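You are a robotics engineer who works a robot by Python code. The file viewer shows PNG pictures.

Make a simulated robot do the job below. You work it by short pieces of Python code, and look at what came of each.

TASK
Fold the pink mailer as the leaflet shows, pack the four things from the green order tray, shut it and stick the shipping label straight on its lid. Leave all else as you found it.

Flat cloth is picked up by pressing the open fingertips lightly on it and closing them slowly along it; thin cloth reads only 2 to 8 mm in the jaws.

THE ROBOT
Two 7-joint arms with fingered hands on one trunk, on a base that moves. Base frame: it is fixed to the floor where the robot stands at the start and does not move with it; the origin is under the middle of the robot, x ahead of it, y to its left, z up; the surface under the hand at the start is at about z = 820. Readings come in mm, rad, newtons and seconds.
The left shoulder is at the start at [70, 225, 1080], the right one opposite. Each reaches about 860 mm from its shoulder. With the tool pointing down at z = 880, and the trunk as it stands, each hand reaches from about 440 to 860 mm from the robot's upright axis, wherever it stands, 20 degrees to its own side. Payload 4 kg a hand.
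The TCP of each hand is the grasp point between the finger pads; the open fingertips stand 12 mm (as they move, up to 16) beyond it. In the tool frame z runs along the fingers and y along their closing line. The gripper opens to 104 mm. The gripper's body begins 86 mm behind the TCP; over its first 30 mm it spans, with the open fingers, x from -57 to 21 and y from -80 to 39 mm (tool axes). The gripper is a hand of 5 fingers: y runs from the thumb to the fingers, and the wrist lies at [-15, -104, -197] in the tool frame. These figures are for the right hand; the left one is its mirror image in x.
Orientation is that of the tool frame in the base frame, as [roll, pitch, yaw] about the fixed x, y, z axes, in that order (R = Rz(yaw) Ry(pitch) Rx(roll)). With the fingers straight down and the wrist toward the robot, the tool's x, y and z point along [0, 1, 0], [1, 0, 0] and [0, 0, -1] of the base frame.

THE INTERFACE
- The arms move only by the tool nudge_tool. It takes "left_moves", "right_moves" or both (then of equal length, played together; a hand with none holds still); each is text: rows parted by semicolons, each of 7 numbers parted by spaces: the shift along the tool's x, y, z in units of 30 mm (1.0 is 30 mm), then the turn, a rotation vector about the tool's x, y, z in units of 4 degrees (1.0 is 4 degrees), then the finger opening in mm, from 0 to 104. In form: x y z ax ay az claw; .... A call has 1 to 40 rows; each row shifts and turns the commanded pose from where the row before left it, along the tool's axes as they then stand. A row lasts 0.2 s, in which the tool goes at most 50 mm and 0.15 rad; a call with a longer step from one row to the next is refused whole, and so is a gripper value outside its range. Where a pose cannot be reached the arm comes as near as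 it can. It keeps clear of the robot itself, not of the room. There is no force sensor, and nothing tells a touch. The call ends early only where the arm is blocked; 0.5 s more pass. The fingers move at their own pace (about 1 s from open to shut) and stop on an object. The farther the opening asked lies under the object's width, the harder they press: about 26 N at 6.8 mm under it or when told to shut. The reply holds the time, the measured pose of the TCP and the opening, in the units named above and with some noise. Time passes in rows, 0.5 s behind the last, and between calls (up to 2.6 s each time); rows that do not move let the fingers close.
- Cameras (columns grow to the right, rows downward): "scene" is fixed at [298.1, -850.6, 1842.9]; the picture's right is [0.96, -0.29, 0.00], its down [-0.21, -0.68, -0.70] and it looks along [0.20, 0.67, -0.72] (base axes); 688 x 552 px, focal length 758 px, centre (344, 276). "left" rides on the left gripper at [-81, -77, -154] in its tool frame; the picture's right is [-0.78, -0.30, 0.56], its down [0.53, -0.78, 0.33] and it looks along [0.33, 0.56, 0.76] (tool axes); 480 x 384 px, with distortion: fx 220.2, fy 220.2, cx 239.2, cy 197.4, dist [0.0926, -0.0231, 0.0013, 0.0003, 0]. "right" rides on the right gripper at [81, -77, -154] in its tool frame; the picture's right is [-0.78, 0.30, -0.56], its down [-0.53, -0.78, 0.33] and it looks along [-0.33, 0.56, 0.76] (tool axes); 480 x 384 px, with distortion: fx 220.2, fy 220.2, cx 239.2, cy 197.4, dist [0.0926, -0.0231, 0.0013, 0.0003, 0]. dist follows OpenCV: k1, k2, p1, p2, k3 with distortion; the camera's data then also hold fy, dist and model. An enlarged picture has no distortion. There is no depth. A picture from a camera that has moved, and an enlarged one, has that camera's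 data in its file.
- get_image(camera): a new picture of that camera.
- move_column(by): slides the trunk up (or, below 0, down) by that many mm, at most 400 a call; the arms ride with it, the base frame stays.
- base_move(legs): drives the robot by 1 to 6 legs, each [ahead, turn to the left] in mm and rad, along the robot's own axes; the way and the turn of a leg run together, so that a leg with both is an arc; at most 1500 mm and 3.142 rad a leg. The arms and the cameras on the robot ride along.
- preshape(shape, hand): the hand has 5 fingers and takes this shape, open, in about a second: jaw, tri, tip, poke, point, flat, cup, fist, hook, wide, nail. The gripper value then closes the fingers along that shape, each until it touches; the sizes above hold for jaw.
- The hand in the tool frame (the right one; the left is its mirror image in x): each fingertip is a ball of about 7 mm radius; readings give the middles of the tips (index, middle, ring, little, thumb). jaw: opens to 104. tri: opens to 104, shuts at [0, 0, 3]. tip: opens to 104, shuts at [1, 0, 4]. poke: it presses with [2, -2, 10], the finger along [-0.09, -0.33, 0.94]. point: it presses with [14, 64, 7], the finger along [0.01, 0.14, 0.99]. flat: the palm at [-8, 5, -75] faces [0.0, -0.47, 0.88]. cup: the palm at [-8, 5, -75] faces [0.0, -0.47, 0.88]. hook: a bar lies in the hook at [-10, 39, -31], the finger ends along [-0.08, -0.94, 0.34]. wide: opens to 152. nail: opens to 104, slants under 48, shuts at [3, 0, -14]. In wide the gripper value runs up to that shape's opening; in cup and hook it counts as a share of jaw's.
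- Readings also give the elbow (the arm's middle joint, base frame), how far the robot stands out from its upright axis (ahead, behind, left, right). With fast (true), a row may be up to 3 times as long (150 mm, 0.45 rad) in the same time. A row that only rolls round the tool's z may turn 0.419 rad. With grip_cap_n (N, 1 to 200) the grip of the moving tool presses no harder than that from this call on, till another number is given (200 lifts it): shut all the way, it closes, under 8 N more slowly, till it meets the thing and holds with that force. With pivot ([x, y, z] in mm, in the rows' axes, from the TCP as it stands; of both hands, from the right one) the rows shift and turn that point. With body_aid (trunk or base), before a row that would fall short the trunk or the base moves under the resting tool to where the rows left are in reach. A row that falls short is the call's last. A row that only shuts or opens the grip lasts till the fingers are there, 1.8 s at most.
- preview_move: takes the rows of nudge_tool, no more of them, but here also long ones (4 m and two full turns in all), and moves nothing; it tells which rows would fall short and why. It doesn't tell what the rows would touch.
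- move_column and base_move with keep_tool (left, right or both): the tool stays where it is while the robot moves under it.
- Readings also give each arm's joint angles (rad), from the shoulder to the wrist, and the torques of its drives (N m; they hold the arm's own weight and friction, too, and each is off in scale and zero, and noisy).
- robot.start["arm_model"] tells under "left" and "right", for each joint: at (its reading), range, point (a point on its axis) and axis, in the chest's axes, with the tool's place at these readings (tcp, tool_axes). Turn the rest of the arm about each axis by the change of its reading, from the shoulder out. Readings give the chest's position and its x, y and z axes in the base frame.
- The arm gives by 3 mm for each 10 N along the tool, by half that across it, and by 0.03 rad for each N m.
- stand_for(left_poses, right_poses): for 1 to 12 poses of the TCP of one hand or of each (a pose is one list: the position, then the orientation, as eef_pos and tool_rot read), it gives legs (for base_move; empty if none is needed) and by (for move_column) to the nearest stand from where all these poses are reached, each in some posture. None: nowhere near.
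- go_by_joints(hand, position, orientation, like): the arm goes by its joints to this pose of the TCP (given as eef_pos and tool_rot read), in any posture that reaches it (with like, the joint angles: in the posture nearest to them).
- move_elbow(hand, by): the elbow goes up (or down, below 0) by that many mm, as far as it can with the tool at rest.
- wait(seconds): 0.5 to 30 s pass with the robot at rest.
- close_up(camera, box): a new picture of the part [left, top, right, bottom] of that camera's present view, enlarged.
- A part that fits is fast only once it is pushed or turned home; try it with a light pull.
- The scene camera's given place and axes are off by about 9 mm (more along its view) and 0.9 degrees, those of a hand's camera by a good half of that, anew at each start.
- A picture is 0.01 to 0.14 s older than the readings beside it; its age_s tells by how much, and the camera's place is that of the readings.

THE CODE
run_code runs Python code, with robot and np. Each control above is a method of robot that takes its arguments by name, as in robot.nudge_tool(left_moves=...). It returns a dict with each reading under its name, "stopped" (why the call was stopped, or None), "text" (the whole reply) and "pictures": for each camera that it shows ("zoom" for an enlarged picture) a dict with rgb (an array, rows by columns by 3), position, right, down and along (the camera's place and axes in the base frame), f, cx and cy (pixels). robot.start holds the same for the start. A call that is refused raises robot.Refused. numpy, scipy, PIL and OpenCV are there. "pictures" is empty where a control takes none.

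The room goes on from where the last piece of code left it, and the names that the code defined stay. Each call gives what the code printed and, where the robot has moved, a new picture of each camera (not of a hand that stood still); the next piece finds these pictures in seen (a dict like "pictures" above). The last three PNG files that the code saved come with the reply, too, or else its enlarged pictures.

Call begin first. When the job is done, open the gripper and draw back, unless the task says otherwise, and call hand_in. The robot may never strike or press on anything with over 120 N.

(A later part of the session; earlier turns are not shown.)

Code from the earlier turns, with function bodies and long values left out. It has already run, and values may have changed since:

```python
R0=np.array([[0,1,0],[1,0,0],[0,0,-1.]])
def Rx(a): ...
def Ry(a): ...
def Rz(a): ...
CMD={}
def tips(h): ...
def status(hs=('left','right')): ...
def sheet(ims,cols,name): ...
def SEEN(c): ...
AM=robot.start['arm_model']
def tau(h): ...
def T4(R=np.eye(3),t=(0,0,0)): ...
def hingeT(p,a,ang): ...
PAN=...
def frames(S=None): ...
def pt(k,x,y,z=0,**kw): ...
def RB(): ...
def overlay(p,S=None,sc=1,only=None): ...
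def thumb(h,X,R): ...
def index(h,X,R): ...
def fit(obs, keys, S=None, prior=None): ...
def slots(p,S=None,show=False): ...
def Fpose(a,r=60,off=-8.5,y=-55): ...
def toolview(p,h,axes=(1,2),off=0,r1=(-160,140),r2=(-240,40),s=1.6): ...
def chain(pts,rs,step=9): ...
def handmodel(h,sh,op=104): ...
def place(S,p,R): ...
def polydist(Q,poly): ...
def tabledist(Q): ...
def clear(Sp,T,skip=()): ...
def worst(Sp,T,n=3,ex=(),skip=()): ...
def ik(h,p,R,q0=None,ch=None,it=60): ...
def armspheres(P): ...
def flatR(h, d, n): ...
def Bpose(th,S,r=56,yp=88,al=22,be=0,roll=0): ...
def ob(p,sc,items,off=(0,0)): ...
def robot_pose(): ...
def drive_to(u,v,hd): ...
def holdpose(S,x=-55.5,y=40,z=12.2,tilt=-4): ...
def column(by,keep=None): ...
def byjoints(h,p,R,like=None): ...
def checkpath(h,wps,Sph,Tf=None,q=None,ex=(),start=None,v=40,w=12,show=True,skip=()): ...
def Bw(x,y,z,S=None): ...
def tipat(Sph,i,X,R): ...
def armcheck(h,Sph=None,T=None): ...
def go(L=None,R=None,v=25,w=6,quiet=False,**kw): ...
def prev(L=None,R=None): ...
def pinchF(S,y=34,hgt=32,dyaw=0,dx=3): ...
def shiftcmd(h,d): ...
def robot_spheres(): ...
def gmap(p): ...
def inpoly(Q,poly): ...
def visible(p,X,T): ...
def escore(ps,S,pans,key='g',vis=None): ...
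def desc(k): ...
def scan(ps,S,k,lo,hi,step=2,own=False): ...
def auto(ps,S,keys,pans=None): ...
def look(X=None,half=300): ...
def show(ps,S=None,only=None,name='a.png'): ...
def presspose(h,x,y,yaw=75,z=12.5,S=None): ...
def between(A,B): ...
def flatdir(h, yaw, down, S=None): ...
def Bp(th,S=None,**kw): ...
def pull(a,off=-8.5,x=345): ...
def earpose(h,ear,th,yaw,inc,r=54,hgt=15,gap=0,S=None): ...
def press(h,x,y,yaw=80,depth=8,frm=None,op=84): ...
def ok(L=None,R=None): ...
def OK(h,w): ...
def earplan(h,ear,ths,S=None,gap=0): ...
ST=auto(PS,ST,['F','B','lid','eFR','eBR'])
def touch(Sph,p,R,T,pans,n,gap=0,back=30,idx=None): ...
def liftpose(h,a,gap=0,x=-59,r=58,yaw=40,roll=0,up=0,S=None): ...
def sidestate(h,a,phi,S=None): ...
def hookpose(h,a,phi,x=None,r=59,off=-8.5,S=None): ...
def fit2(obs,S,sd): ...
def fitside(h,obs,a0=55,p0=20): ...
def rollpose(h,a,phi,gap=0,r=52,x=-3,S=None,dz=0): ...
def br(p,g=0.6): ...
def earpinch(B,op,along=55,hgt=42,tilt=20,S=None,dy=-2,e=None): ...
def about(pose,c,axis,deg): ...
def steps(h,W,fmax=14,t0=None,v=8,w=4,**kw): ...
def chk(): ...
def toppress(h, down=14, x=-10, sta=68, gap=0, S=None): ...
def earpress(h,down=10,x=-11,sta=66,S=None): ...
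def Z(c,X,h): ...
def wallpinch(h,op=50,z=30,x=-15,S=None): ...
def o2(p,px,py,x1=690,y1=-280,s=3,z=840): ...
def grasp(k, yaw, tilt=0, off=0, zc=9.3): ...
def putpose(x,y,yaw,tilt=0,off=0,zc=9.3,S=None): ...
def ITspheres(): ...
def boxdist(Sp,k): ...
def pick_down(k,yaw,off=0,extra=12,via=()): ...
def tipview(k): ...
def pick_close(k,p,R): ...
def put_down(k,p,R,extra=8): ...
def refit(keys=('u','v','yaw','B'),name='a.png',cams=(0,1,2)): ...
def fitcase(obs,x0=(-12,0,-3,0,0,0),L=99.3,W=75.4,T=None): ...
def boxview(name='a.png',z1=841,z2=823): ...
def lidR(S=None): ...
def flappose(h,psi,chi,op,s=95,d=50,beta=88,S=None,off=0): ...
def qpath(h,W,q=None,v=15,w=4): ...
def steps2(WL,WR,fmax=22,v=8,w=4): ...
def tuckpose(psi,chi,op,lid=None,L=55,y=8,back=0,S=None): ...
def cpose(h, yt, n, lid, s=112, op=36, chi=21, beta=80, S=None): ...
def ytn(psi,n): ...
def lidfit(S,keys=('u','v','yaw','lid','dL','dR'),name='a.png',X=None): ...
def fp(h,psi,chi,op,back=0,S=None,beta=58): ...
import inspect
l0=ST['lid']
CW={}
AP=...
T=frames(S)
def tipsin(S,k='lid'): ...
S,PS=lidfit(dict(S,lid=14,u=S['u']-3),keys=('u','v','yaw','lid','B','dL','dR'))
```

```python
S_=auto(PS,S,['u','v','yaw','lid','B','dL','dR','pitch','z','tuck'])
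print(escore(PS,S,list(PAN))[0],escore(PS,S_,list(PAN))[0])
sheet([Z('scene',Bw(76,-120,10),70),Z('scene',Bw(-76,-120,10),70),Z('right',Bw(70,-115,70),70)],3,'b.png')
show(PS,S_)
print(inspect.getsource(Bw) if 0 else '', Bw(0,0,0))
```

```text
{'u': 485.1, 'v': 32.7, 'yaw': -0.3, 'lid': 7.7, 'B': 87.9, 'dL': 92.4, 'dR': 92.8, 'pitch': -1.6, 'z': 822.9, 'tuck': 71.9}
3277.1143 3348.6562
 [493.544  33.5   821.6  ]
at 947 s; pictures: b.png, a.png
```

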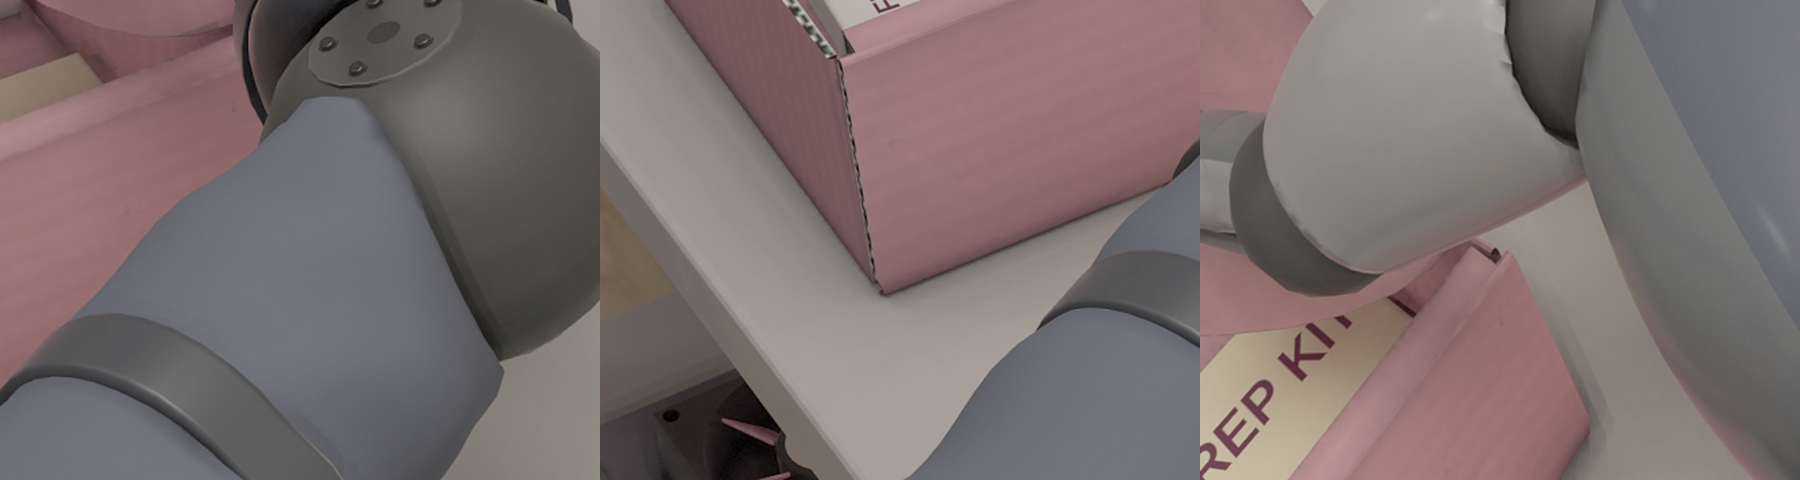

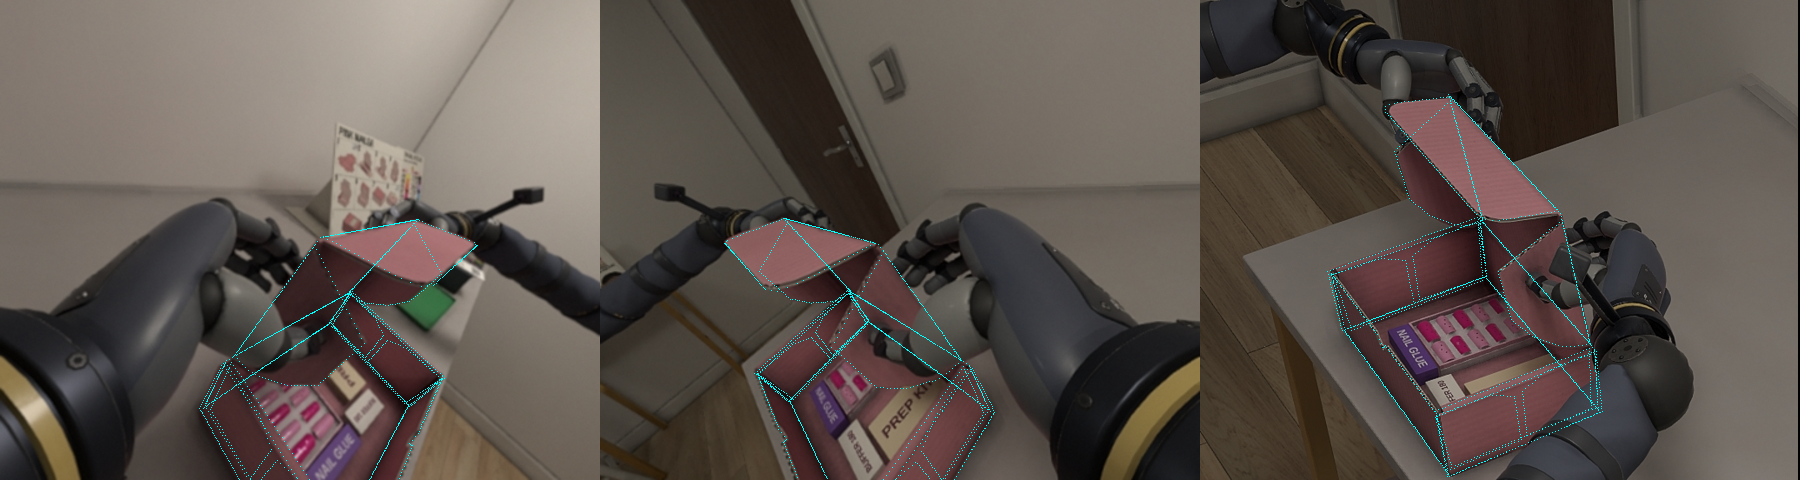

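```python
def npose(h,th,yt,gap=0,dl=50,op=52,chi=21,beta=72,S=None,sh=0):
    # index and middle tips astride the tuck crease; lid th from vertical; thumb tip centre at lateral yt
    S=dict(S or ST);S['lid']=th+90-S['B'];sd=-1 if h=='right' else 1
    Ra=Rz(S['yaw'])@Ry(-th-dl);R=Ra@Rz(-sd*chi)@Rx(-sd*beta)@R0
    Hm=handmodel(h,'jaw',op);Tl=frames(S)['lid'];C=(Tl@[296,0,0,1])[:3];lat=Tl[:3,1]
    m=R@(Hm[0,:3]+Hm[1,:3])/2;t=R@Hm[4,:3]
    p=C+Ra[:,0]*(4.2+gap)+Ra[:,2]*sh-m;p=p+lat*(sd*yt-(p+t-C)@lat)
    return (p,R,op)
back={h:[CW[h][7],CW[h][6],CW[h][5],CW[h][3],cpose(h,145,33,l0,beta=72)] for h in CW}
ok(back['left'],back['right']);go(back['left'],back['right'],v=7,w=3.5,quiet=True)
S,PS=lidfit(dict(ST,u=490),keys=('u','v','yaw','lid','B','dL','dR','tuck'));ST.update(S)
th0=S['lid']+S['B']-90;print(th0)
for h in('left','right'):
    W=[npose(h,th0,170,gap=12),npose(h,th0,142,gap=6),npose(h,th0,113,gap=5)]+[npose(h,t,113,gap=0) for t in(th0,10,25,40)]+[npose(h,50,113,dl=42),npose(h,58,113,dl=34)]
    TH_=[th0]*4+[10,25,40,50,58]
    for i,(x,qq) in enumerate(zip(W,qpath(h,W))):
        S_=dict(ST,lid=TH_[i]+90-ST['B']);
        if i>=2: S_.update(dL=95,dR=95)
        T=frames(S_);Sp=place(handmodel(h,'jaw',52),*x[:2])
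        print(h,i,x[0].round(0),qq[0],[float(a) for a in qq[1:]],worst(Sp,T,n=4))
        if i in(3,8): print('   ',((Sp[:5,:3]-T['lid'][:3,3])@T['lid'][:3,:3]-[148,0,0]).round(1).tolist())
print(AM['left']['range'])
```

```text
{'u': 509.7, 'v': 32.9, 'yaw': 0.6, 'lid': 1.3, 'B': 87.5, 'dL': 72.8, 'dR': 72.0, 'tuck': 69.1}
-1.172229588350035
left 0 [ 579.  194. 1034.] [ 0.85  0.75 -0.75  1.27  2.57 -0.91 -0.92] [0.0, 0.29, 0.08] [(30.8, 'lid', 0), (34.3, 'dL', 0), (34.4, 'tuck', 0), (117.5, 'SL', 4)]
left 1 [ 575.  166. 1029.] [ 0.84  0.73 -0.78  1.32  2.56 -0.83 -0.92] [0.0, 0.3, 0.04] [(5.9, 'lid', 0), (7.6, 'tuck', 0), (12.3, 'dL', 0), (104.8, 'SL', 4)]
left 2 [ 575.  137. 1028.] [ 0.86  0.7  -0.82  1.36  2.56 -0.76 -0.92] [0.0, 0.31, 0.04] [(-0.2, 'dL', 4), (2.1, 'tuck', 0), (3.3, 'lid', 0), (101.8, 'IL', 4)]
left 3 [ 571.  137. 1025.] [ 0.85  0.7  -0.82  1.37  2.56 -0.75 -0.93] [0.0, 0.3, 0.01] [(-2.6, 'tuck', 0), (0.1, 'dL', 4), (0.4, 'lid', 0), (98.1, 'IL', 4)]
    [[155.7, 86.1, 4.1], [146.7, 91.0, -9.5], [140.3, 99.1, -23.6], [138.9, 117.6, -34.7], [105.7, 113.0, 39.2]]
left 4 [ 546.  136. 1019.] [ 0.71  0.71 -0.71  1.47  2.58 -0.76 -1.15] [0.0, 0.29, 0.07] [(-2.6, 'tuck', 0), (0.1, 'dL', 4), (0.4, 'lid', 0), (88.9, 'IL', 4)]
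left 5 [ 515.  136. 1004.] [ 0.54  0.69 -0.57  1.54  2.59 -0.82 -1.47] [0.0, 0.27, 0.08] [(-2.6, 'tuck', 0), (0.1, 'dL', 4), (0.4, 'lid', 0), (70.8, 'IL', 4)]
left 6 [489. 136. 981.] [ 0.41  0.64 -0.48  1.56  2.61 -0.94 -1.79] [0.0, 0.26, 0.08] [(-2.6, 'tuck', 0), (0.1, 'dL', 4), (0.4, 'lid', 0), (47.4, 'IL', 4)]
left 7 [472. 136. 963.] [ 0.34  0.64 -0.46  1.58  2.61 -0.96 -1.87] [0.0, 0.25, 0.04] [(-1.7, 'tuck', 0), (0.4, 'lid', 0), (0.6, 'dL', 4), (29.1, 'IL', 4)]
left 8 [460. 136. 946.] [ 0.29  0.64 -0.46  1.58  2.62 -0.98 -1.91] [0.0, 0.24, 0.02] [(-1.0, 'tuck', 0), (0.4, 'lid', 0), (1.0, 'dL', 4), (12.3, 'IL', 4)]
    [[156.5, 86.1, 1.8], [144.2, 91.0, -8.8], [134.1, 99.1, -20.6], [129.6, 117.6, -30.9], [118.1, 113.0, 49.4]]
right 0 [ 582. -127. 1034.] [ 0.84  0.76 -0.73  1.25  2.58 -0.93 -0.93] [0.0, 0.29, 0.08] [(30.8, 'lid', 0), (34.3, 'dR', 0), (34.4, 'tuck', 0), (117.5, 'SR', 4)]
right 1 [ 578.  -99. 1029.] [ 0.83  0.74 -0.76  1.31  2.57 -0.86 -0.92] [0.0, 0.3, 0.04] [(5.9, 'lid', 0), (7.6, 'tuck', 0), (12.3, 'dR', 0), (104.8, 'SR', 4)]
right 2 [ 577.  -70. 1028.] [ 0.85  0.71 -0.8   1.35  2.56 -0.79 -0.92] [0.0, 0.3, 0.04] [(-0.2, 'dR', 4), (2.1, 'tuck', 0), (3.3, 'lid', 0), (101.6, 'IR', 4)]
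right 3 [ 573.  -70. 1025.] [ 0.83  0.72 -0.8   1.36  2.56 -0.78 -0.93] [0.0, 0.3, 0.01] [(-2.6, 'tuck', 0), (0.1, 'dR', 4), (0.4, 'lid', 0), (97.8, 'IR', 4)]
    [[155.7, -86.1, 4.1], [146.7, -91.0, -9.5], [140.3, -99.1, -23.6], [138.9, -117.6, -34.7], [105.7, -113.0, 39.2]]
right 4 [ 548.  -70. 1019.] [ 0.7   0.73 -0.69  1.46  2.58 -0.78 -1.15] [0.0, 0.28, 0.07] [(-2.6, 'tuck', 0), (0.1, 'dR', 4), (0.4, 'lid', 0), (88.6, 'IR', 4)]
right 5 [ 517.  -70. 1004.] [ 0.53  0.7  -0.55  1.54  2.6  -0.85 -1.46] [0.0, 0.27, 0.08] [(-2.6, 'tuck', 0), (0.1, 'dR', 4), (0.4, 'lid', 0), (70.6, 'IR', 4)]
right 6 [491. -71. 981.] [ 0.4   0.65 -0.46  1.55  2.61 -0.97 -1.78] [0.0, 0.25, 0.08] [(-2.6, 'tuck', 0), (0.1, 'dR', 4), (0.4, 'lid', 0), (47.1, 'IR', 4)]
right 7 [474. -71. 963.] [ 0.33  0.65 -0.44  1.57  2.62 -0.99 -1.86] [0.0, 0.25, 0.04] [(-1.7, 'tuck', 0), (0.4, 'lid', 0), (0.6, 'dR', 4), (28.8, 'IR', 4)]
right 8 [462. -71. 946.] [ 0.28  0.65 -0.43  1.57  2.62 -1.01 -1.91] [0.0, 0.24, 0.02] [(-1.0, 'tuck', 0), (0.4, 'lid', 0), (1.0, 'dR', 4), (12.1, 'IR', 4)]
    [[156.5, -86.1, 1.8], [144.2, -91.0, -8.8], [134.1, -99.1, -20.6], [129.6, -117.6, -30.9], [118.1, -113.0, 49.4]]
[[-1.15192, 2.96706], [-0.40143, 2.56563], [-2.56563, 2.56563], [0.03491, 2.51327], [-2.86234, 2.86234], [-2.00713, 2.00713], [-3.00197, 3.00197]]
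at 950 s; pictures: scene, right, left, a.png
```

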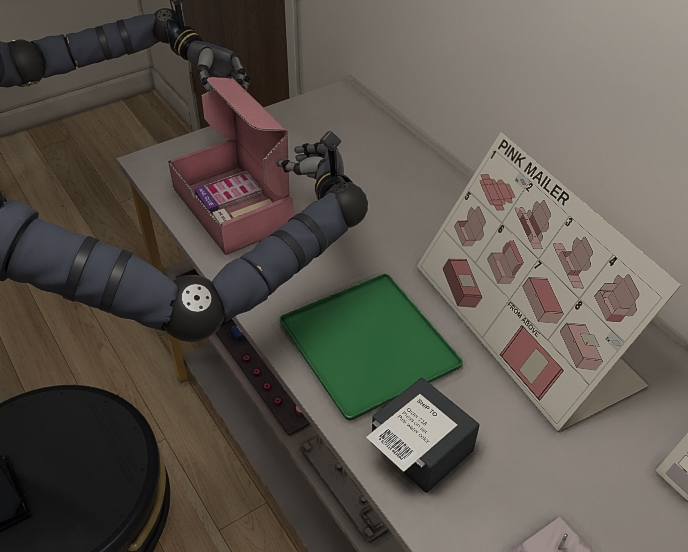

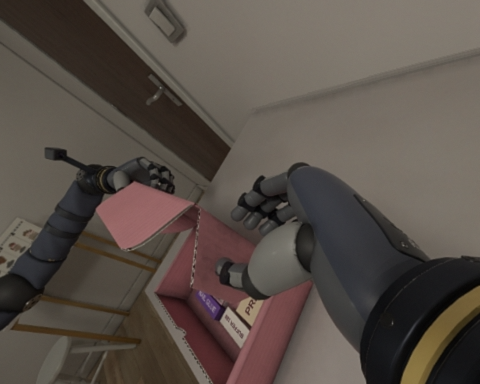

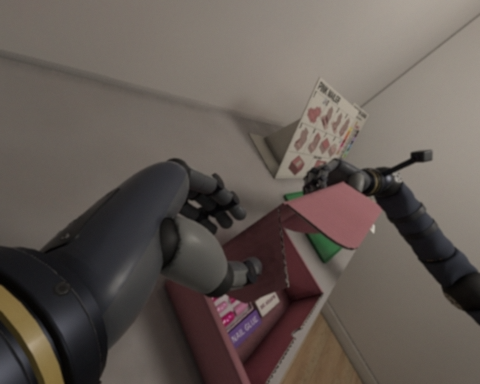

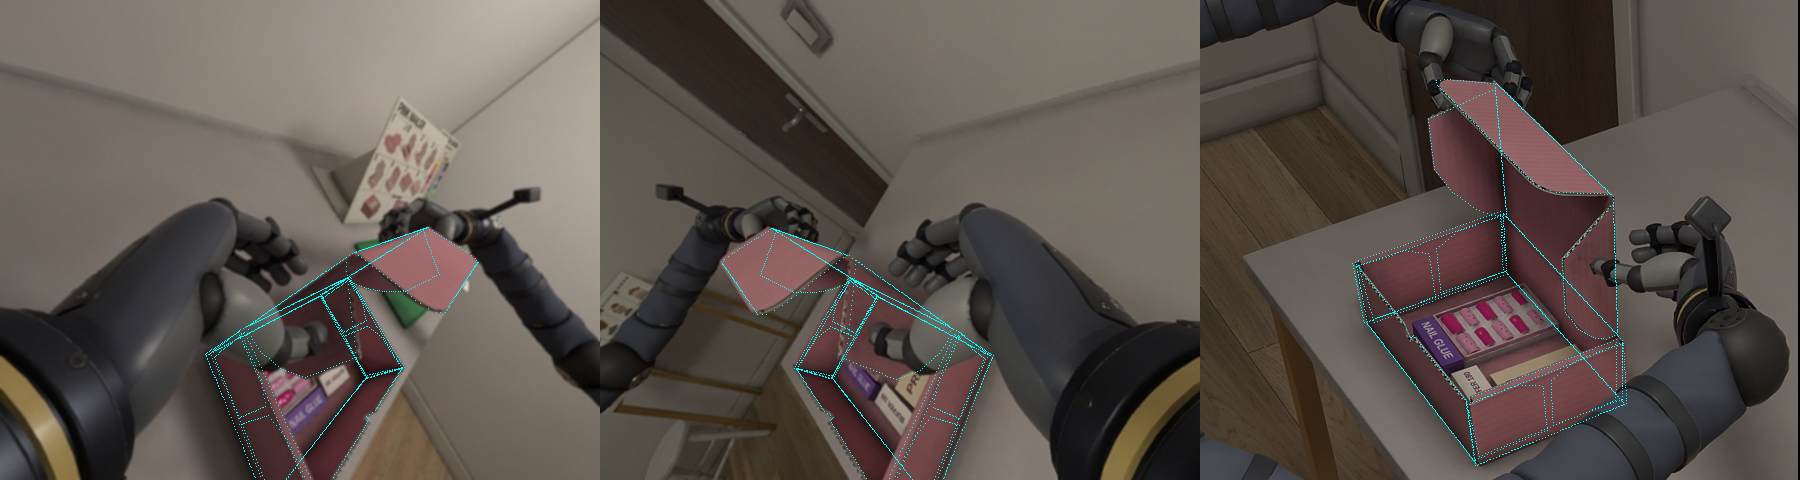

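```python
NP={h:[(CMD[h][0]+[0,30*(1 if h=='left' else -1),5],CMD[h][1],44),npose(h,th0,170,gap=12),npose(h,th0,145,gap=7),npose(h,th0,145,gap=7)] for h in('left','right')}
ok(NP['left'],NP['right']);go(NP['left'],NP['right'],v=16,w=5)
tL0=tau('left');tR0=tau('right')
S,PS=lidfit(ST,keys=('u','v','yaw','lid','B','dL','dR','tuck'));tipsin(S)
```

```text
left pos [ 575.2  167.  1030.3] err [-0.3 -1.7  0.4] ang 0.3 open 51.4 jaw q [ 0.7   0.57 -0.43  1.31  2.2  -0.98 -0.74]
right pos [ 579.2 -100.2 1031.6] err [0.9 1.4 1.7] ang 0.2 open 51.3 jaw q [ 0.75  0.65 -0.54  1.3   2.34 -0.94 -0.8 ]
{'u': 510.4, 'v': 32.0, 'yaw': 0.7, 'lid': -0.3, 'B': 88.6, 'dL': 74.3, 'dR': 74.1, 'tuck': 70.3}
left [[161.3, 118.0, 0.8], [152.6, 122.2, -13.2], [145.4, 130.6, -26.0], [143.8, 144.3, -37.6], [110.3, 143.6, 35.8]]
right [[162.2, -116.0, -0.1], [152.9, -120.8, -14.4], [146.7, -129.9, -28.2], [146.9, -143.1, -39.2], [111.4, -143.2, 34.7]]
at 954 s; pictures: scene, right, left, a.png
```

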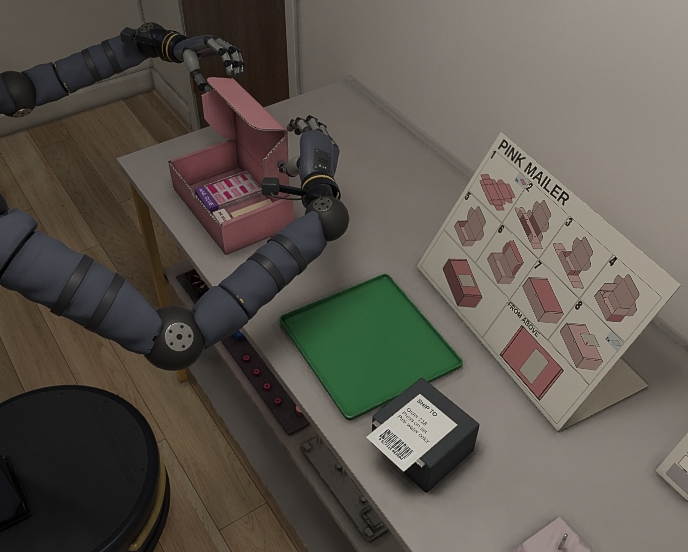

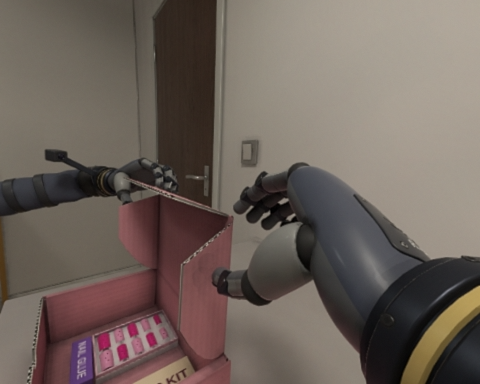

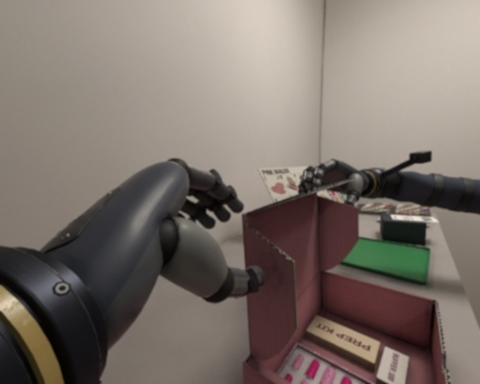

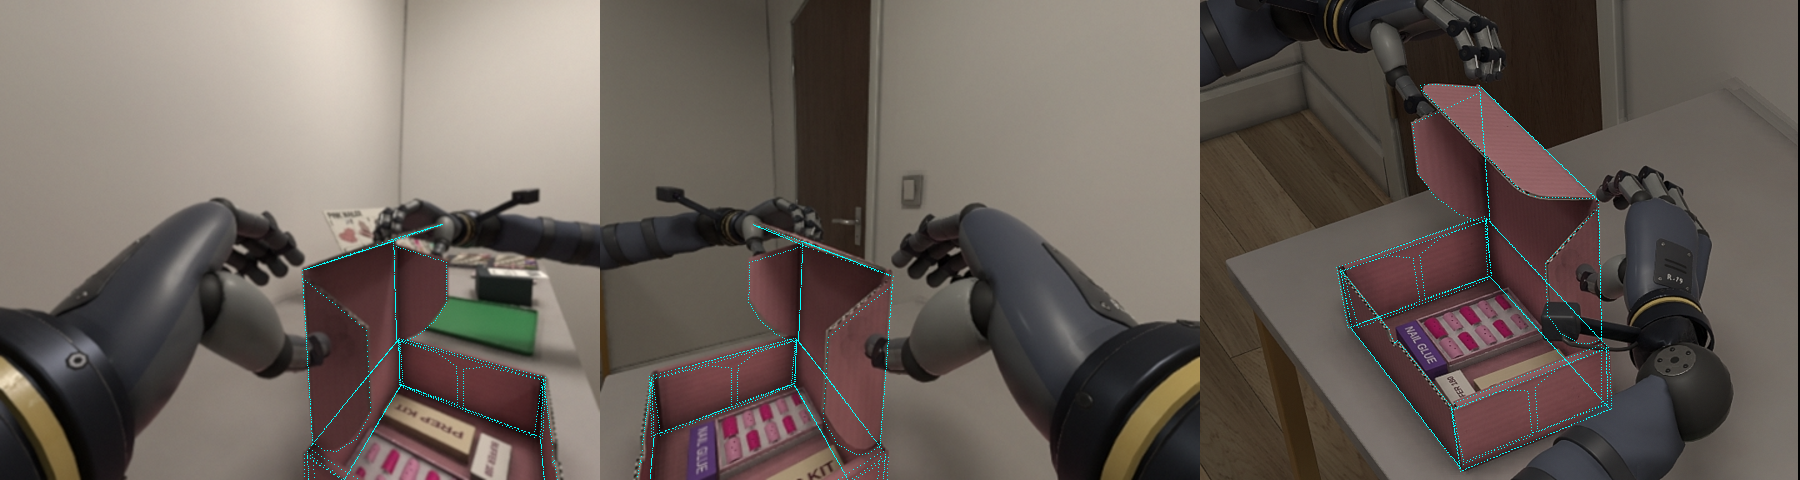

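```python
S['v']=32.5;ST.update(S);th0=S['lid']+S['B']-90
NW={h:[npose(h,th0,128,gap=6),npose(h,th0,114,gap=5),npose(h,th0,114,gap=-1)]+[npose(h,t,114,gap=-1) for t in(7,16,24,32,40)]+[npose(h,48,114,gap=-1,dl=44),npose(h,56,114,gap=-1,dl=38)] for h in('left','right')}
ok(NW['left'],NW['right'])
steps2(NW['left'][:5],NW['right'][:5],v=7,w=3.5,fmax=25)
KEYS=('u','v','yaw','lid','B','dL','dR','tuck')
S,PS=lidfit(dict(S,lid=16+90-S['B'],dL=93,dR=93),keys=KEYS);tipsin(S)
```

```text
0 L [-0.2 -0.3  0. ] [-1.8  1.6 -0.8] 51.6 | R [1.1 0.3 1.2] [ 0.3 -0.6 -0.6] 51.9
1 L [0.2 0.  1.3] [-0.7  2.9 -0.5] 52.3 | R [ 1.1 -1.   0.2] [-0.4 -2.7  0.8] 51.9
2 L [-1.6  1.   1.7] [-1.9  3.1  0.6] 52.0 | R [ 0.3 -0.7  0.8] [ 0.6 -1.5  0.3] 51.7
3 L [0.  0.1 0.4] [-0.3  2.6  2.3] 52.4 | R [ 0.9 -0.8  0. ] [ 1.3 -1.2  0.7] 51.9
4 L [-0.9  1.2 -0.1] [3.  1.1 4.3] 53.0 | R [ 0.1 -0.9  1.5] [ 3.  -1.6  1.7] 52.9
{'u': 510.4, 'v': 31.9, 'yaw': 0.6, 'lid': 17.6, 'B': 90.3, 'dL': 93.9, 'dR': 97.5, 'tuck': 69.7}
left [[153.8, 89.1, -3.2], [145.0, 93.9, -15.3], [137.2, 102.5, -27.7], [135.2, 116.3, -39.2], [105.0, 115.5, 35.2]]
right [[155.2, -87.4, -3.4], [145.3, -92.3, -17.2], [138.4, -101.4, -30.8], [138.2, -114.6, -41.7], [105.6, -113.5, 34.2]]
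at 959 s; pictures: scene, right, left, a.png
```

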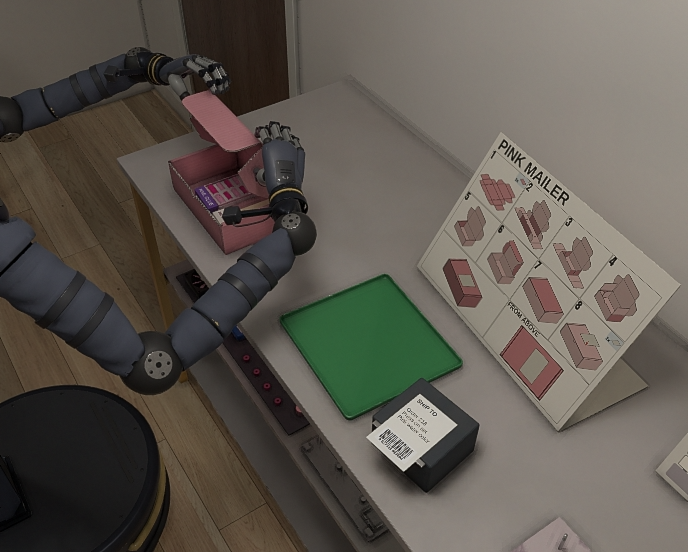

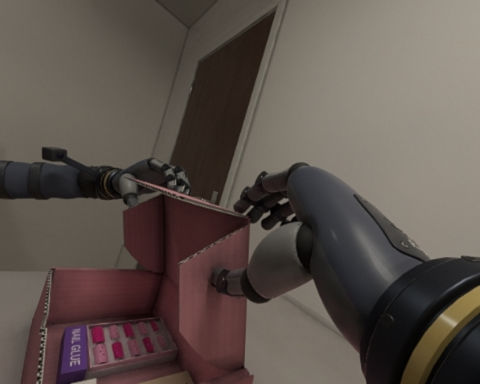

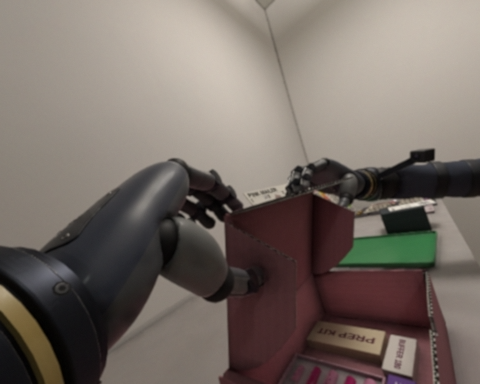

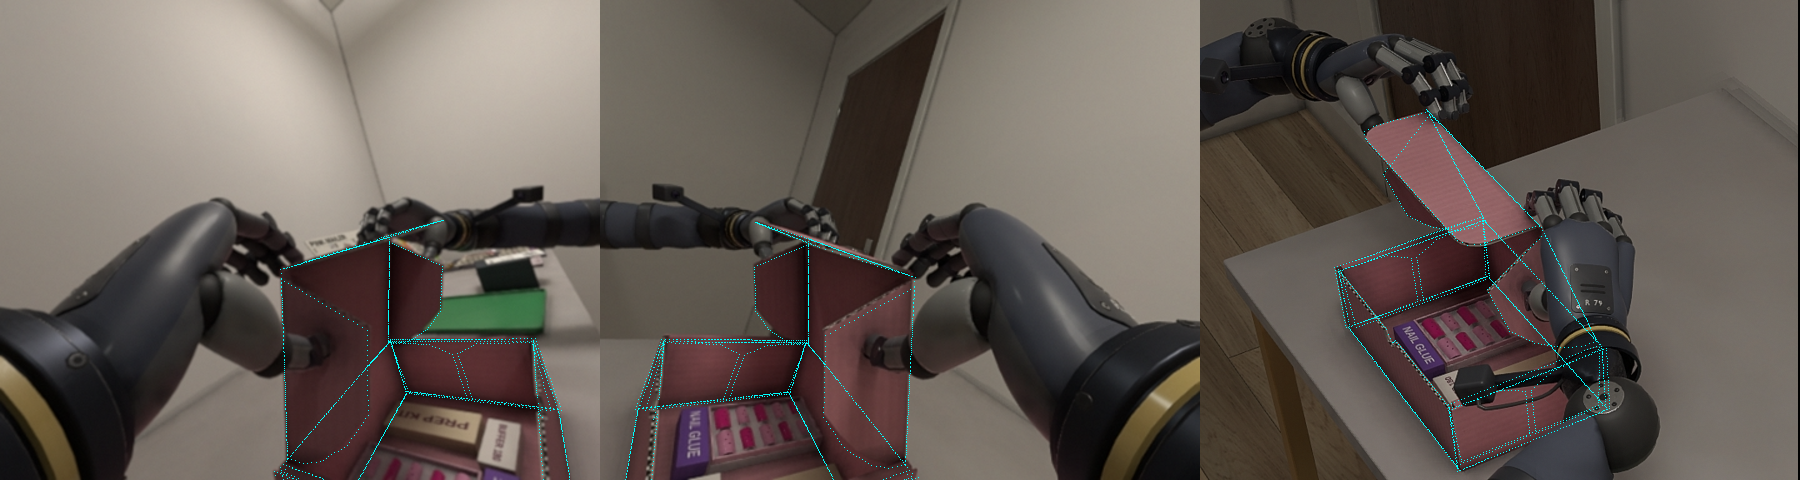

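```python
steps2(NW['left'][5:7],NW['right'][5:7],v=6,w=3,fmax=25)
S,PS=lidfit(dict(S,lid=34+90-S['B']),keys=KEYS);tipsin(S)
ST.update(S)
sheet([Z('right',Bw(45,112,72),55),Z('left',Bw(45,-112,72),55),Z('scene',Bw(45,112,72),70)],3,'b.png')
```

```text
0 L [-1.2  0.4 -1.5] [5.6 1.6 5.6] 52.6 | R [ 1.  -1.   1.3] [ 4.1 -0.5  1.5] 51.9
1 L [-0.3  0.6 -0.3] [ 6.5 -0.7  5.3] 51.8 | R [0.3 1.2 0.3] [ 5.5 -0.6  3.1] 51.9
{'u': 509.8, 'v': 31.1, 'yaw': 0.5, 'lid': 35.1, 'B': 89.6, 'dL': 96.2, 'dR': 95.9, 'tuck': 67.6}
left [[153.7, 89.7, -2.2], [144.3, 94.4, -16.9], [136.4, 103.0, -29.2], [134.1, 116.8, -40.6], [104.3, 116.5, 34.7]]
right [[153.3, -84.6, -4.7], [143.2, -89.5, -18.4], [136.2, -98.6, -31.8], [135.8, -111.8, -42.7], [105.2, -111.6, 33.5]]
at 961 s; pictures: scene, right, left, a.png, b.png
```

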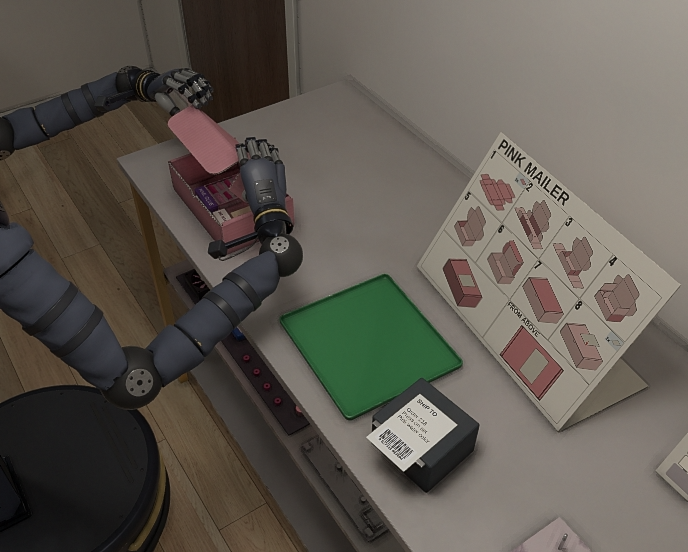

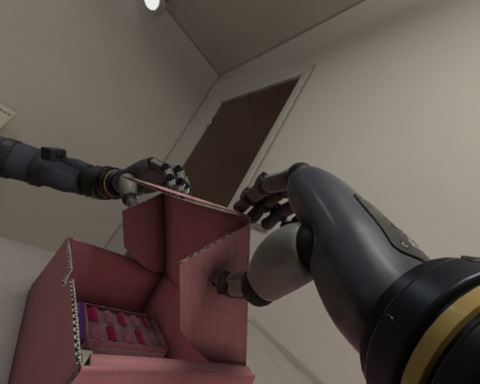

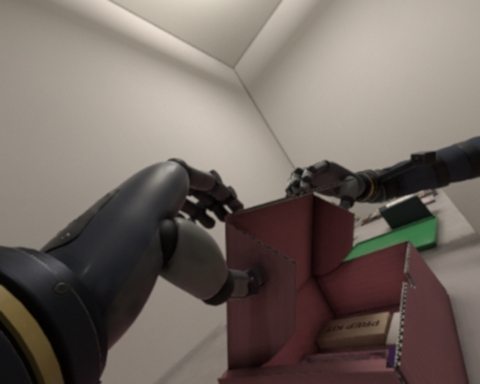

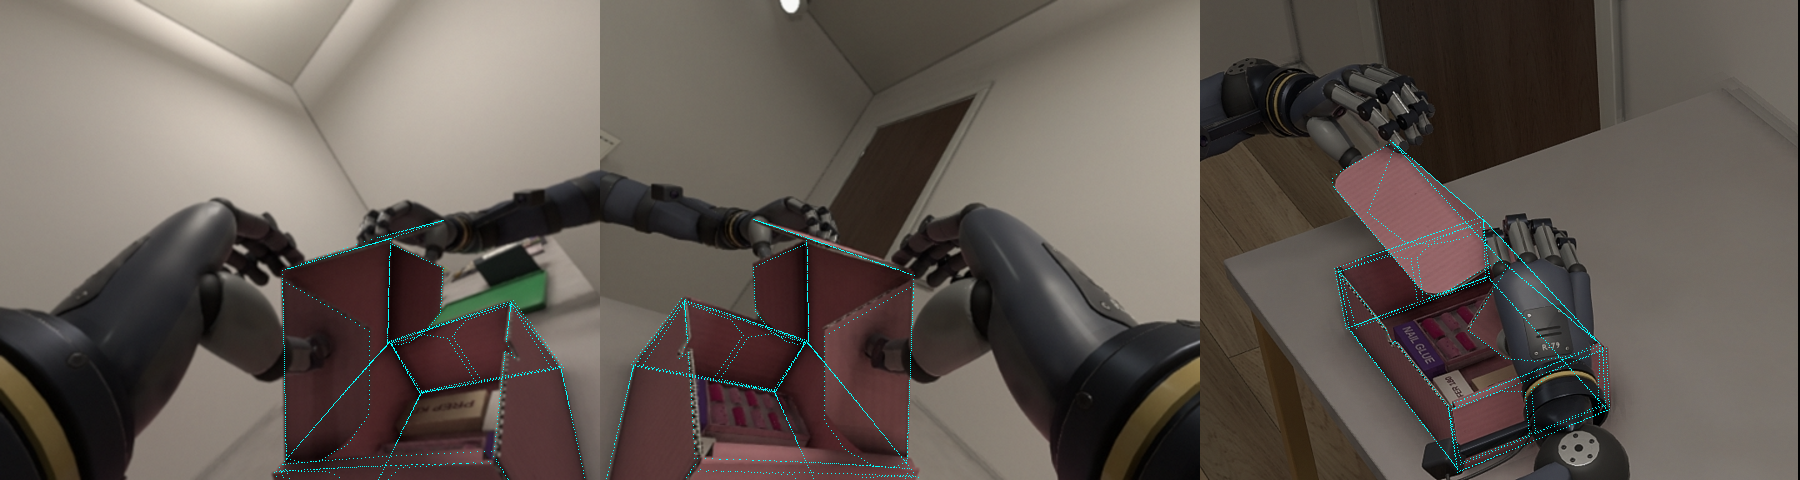

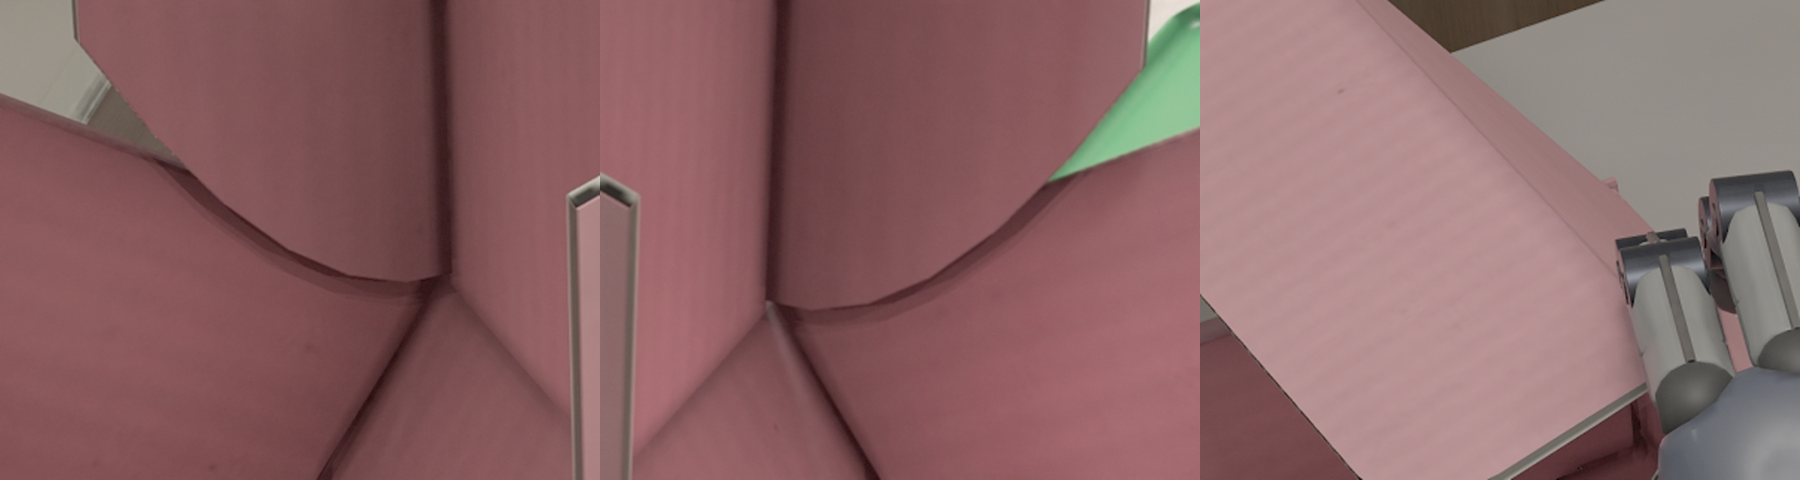

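```python
steps2(NW['left'][7:],NW['right'][7:],v=6,w=3,fmax=25)
S,PS=lidfit(dict(S,lid=58+90-S['B']),keys=KEYS);tipsin(S)
status()
```

```text
0 L [-0.5  1.8  0.4] [6.5 0.4 4.4] 51.7 | R [ 1.3 -1.3  1.7] [8.  0.6 3.6] 51.6
1 L [2.3 1.5 1.2] [ 9.6 -0.1  5.7] 50.4 | R [1.9 0.1 0.8] [ 8.1 -1.3  3.1] 51.3
2 L [-0.1  0.5  0.3] [10.4  0.7  5.7] 52.2 | R [ 0.8 -0.6 -0.3] [10.8  1.5  3.2] 51.7
{'u': 503.9, 'v': 30.9, 'yaw': -0.4, 'lid': 56.7, 'B': 90.7, 'dL': 94.0, 'dR': 96.8, 'tuck': 71.4}
left [[149.7, 90.2, -5.1], [137.9, 93.7, -16.0], [127.9, 102.6, -26.6], [123.8, 116.5, -37.3], [109.5, 115.1, 42.4]]
right [[146.1, -87.4, -6.5], [133.1, -91.3, -17.7], [123.6, -100.1, -29.9], [121.2, -113.1, -40.8], [105.4, -113.5, 40.0]]
left pos [462.4 136.7 949.9] err [-0.1  0.5  0.3] ang 0.1 open 52.2 jaw q [ 0.22  0.4  -0.15  1.57  2.27 -1.16 -1.72]
right pos [465.7 -72.8 949.3] err [ 0.8 -0.6 -0.3] ang 0.4 open 51.7 jaw q [ 0.24  0.5  -0.23  1.56  2.39 -1.12 -1.78]
at 965 s; pictures: scene, right, left, a.png
```

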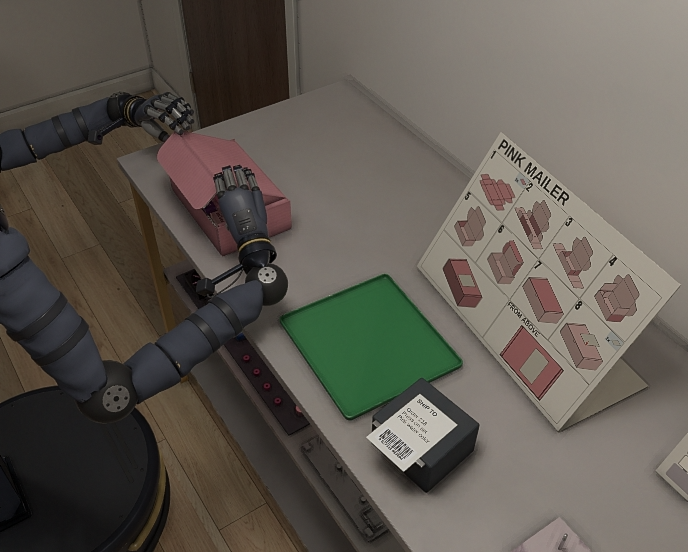

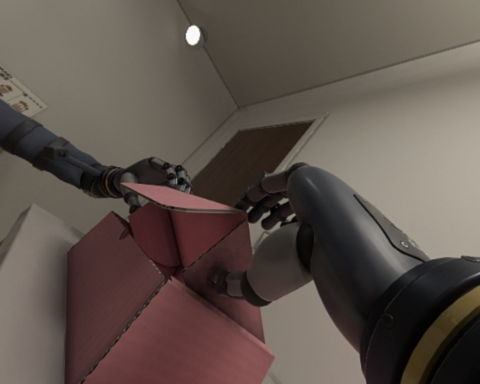

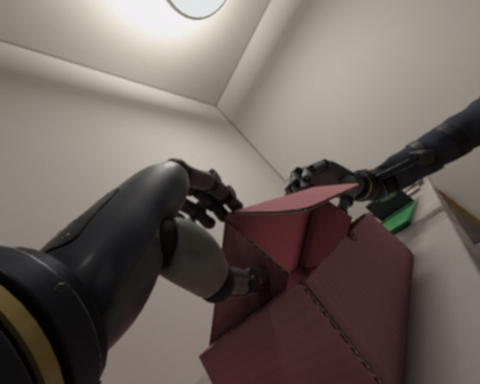

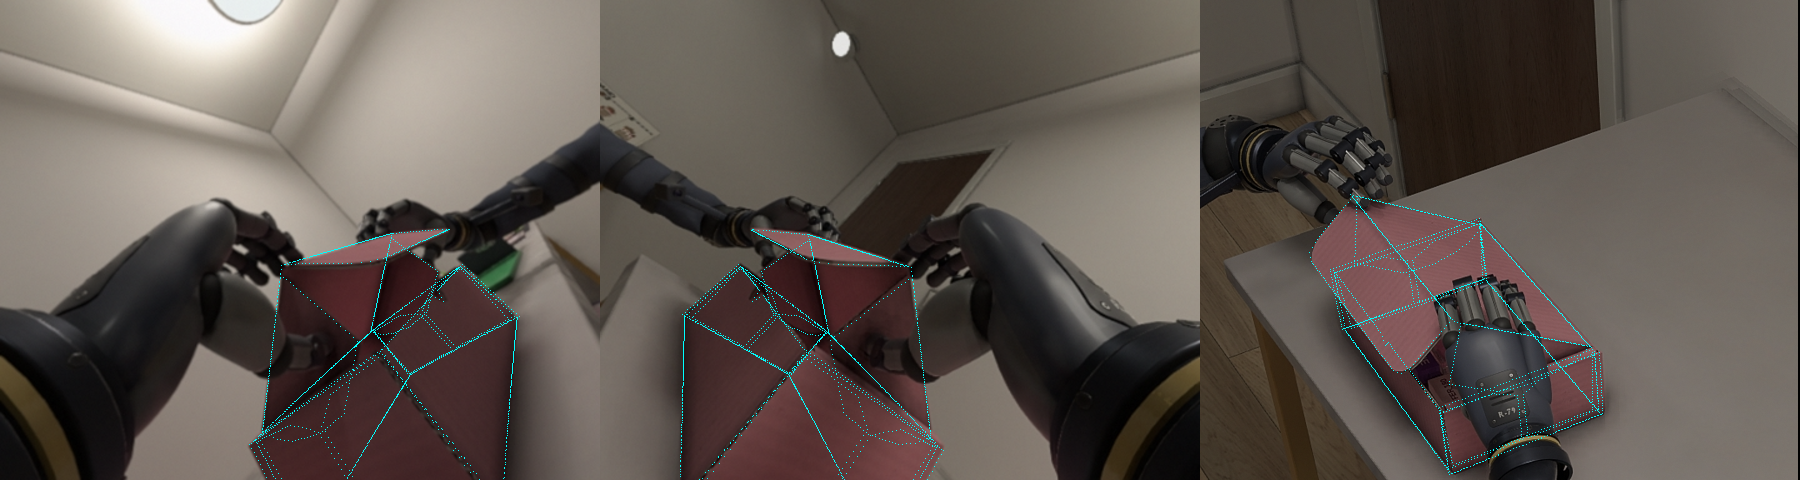

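```python
ST.update(S)
RW={h:[npose(h,57,120,gap=0,dl=38),npose(h,50,121,gap=1,dl=40),npose(h,42,121,gap=2,dl=40)] for h in('left','right')}
for h in RW: print((RW[h][0][0]-CMD[h][0]).round(1))
ok(RW['left'],RW['right']);go(RW['left'],RW['right'],v=6,w=3,quiet=True);robot.wait(seconds=1)
S,PS=lidfit(dict(S,lid=45,dL=87,dR=87),keys=KEYS);tipsin(S)
```

```text
[-8.2  5.3 -1.2]
[-12.1  -6.8  -1.2]
{'u': 497.4, 'v': 28.7, 'yaw': -0.9, 'lid': 41.8, 'B': 90.8, 'dL': 87.5, 'dR': 89.6, 'tuck': 71.0}
left [[154.3, 96.2, -4.0], [142.3, 101.5, -16.6], [132.9, 110.1, -27.7], [129.2, 123.9, -38.7], [110.6, 122.7, 39.5]]
right [[152.6, -93.3, -6.6], [140.1, -97.3, -18.3], [131.2, -106.2, -30.8], [129.3, -119.2, -41.8], [109.5, -119.6, 37.1]]
at 969 s; pictures: scene, right, left, a.png
```

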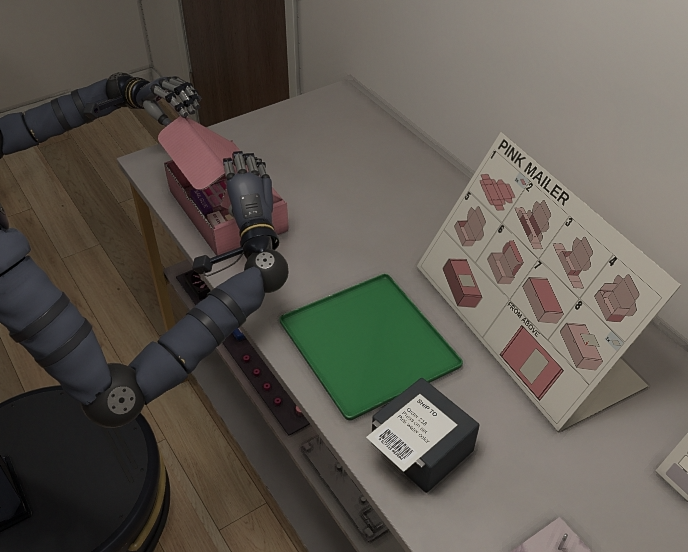

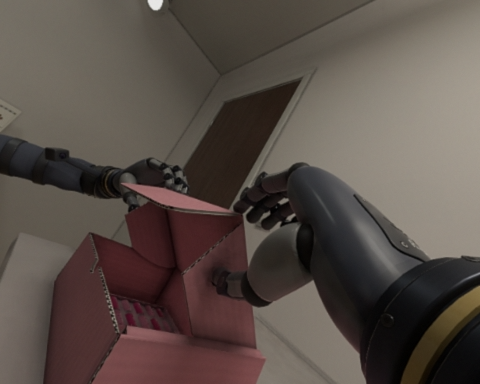

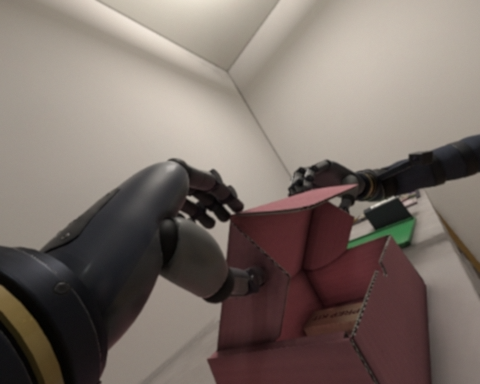

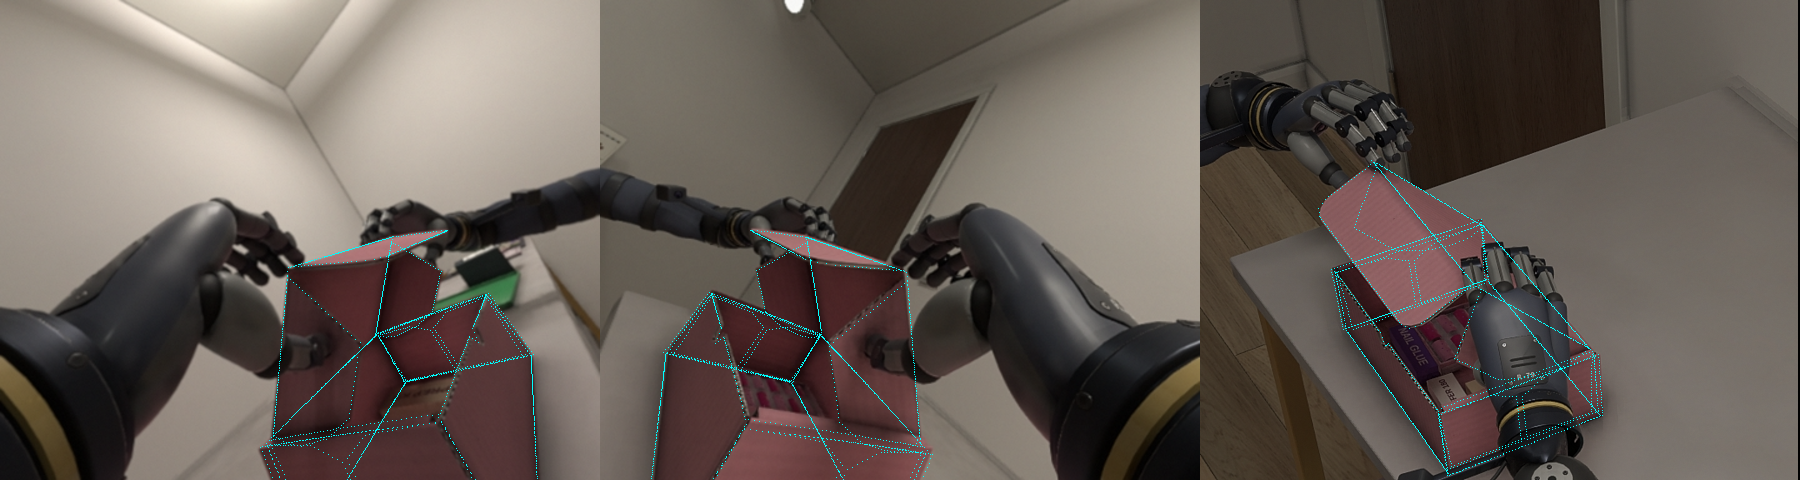

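```python
ST.update(S)
RW={h:[npose(h,35,121,gap=4,dl=42)] for h in('left','right')}
for h in RW: print((RW[h][0][0]-CMD[h][0]).round(1))
ok(RW['left'],RW['right']);go(RW['left'],RW['right'],v=5,w=3,quiet=True);robot.wait(seconds=1)
S,PS=lidfit(dict(S,lid=37),keys=KEYS);tipsin(S)
```

```text
[ 7.  -2.1 13.9]
[ 5.  -2.1 13.9]
{'u': 497.3, 'v': 26.5, 'yaw': -0.9, 'lid': 38.0, 'B': 91.5, 'dL': 86.1, 'dR': 90.0, 'tuck': 71.5}
left [[158.7, 95.2, -13.4], [146.2, 100.2, -25.5], [136.2, 108.7, -36.4], [132.0, 122.4, -47.3], [116.3, 121.3, 31.5]]
right [[157.0, -92.6, -13.6], [144.1, -96.9, -24.9], [134.9, -106.1, -37.0], [132.8, -119.3, -47.7], [115.6, -118.9, 31.8]]
at 971 s; pictures: scene, right, left, a.png
```

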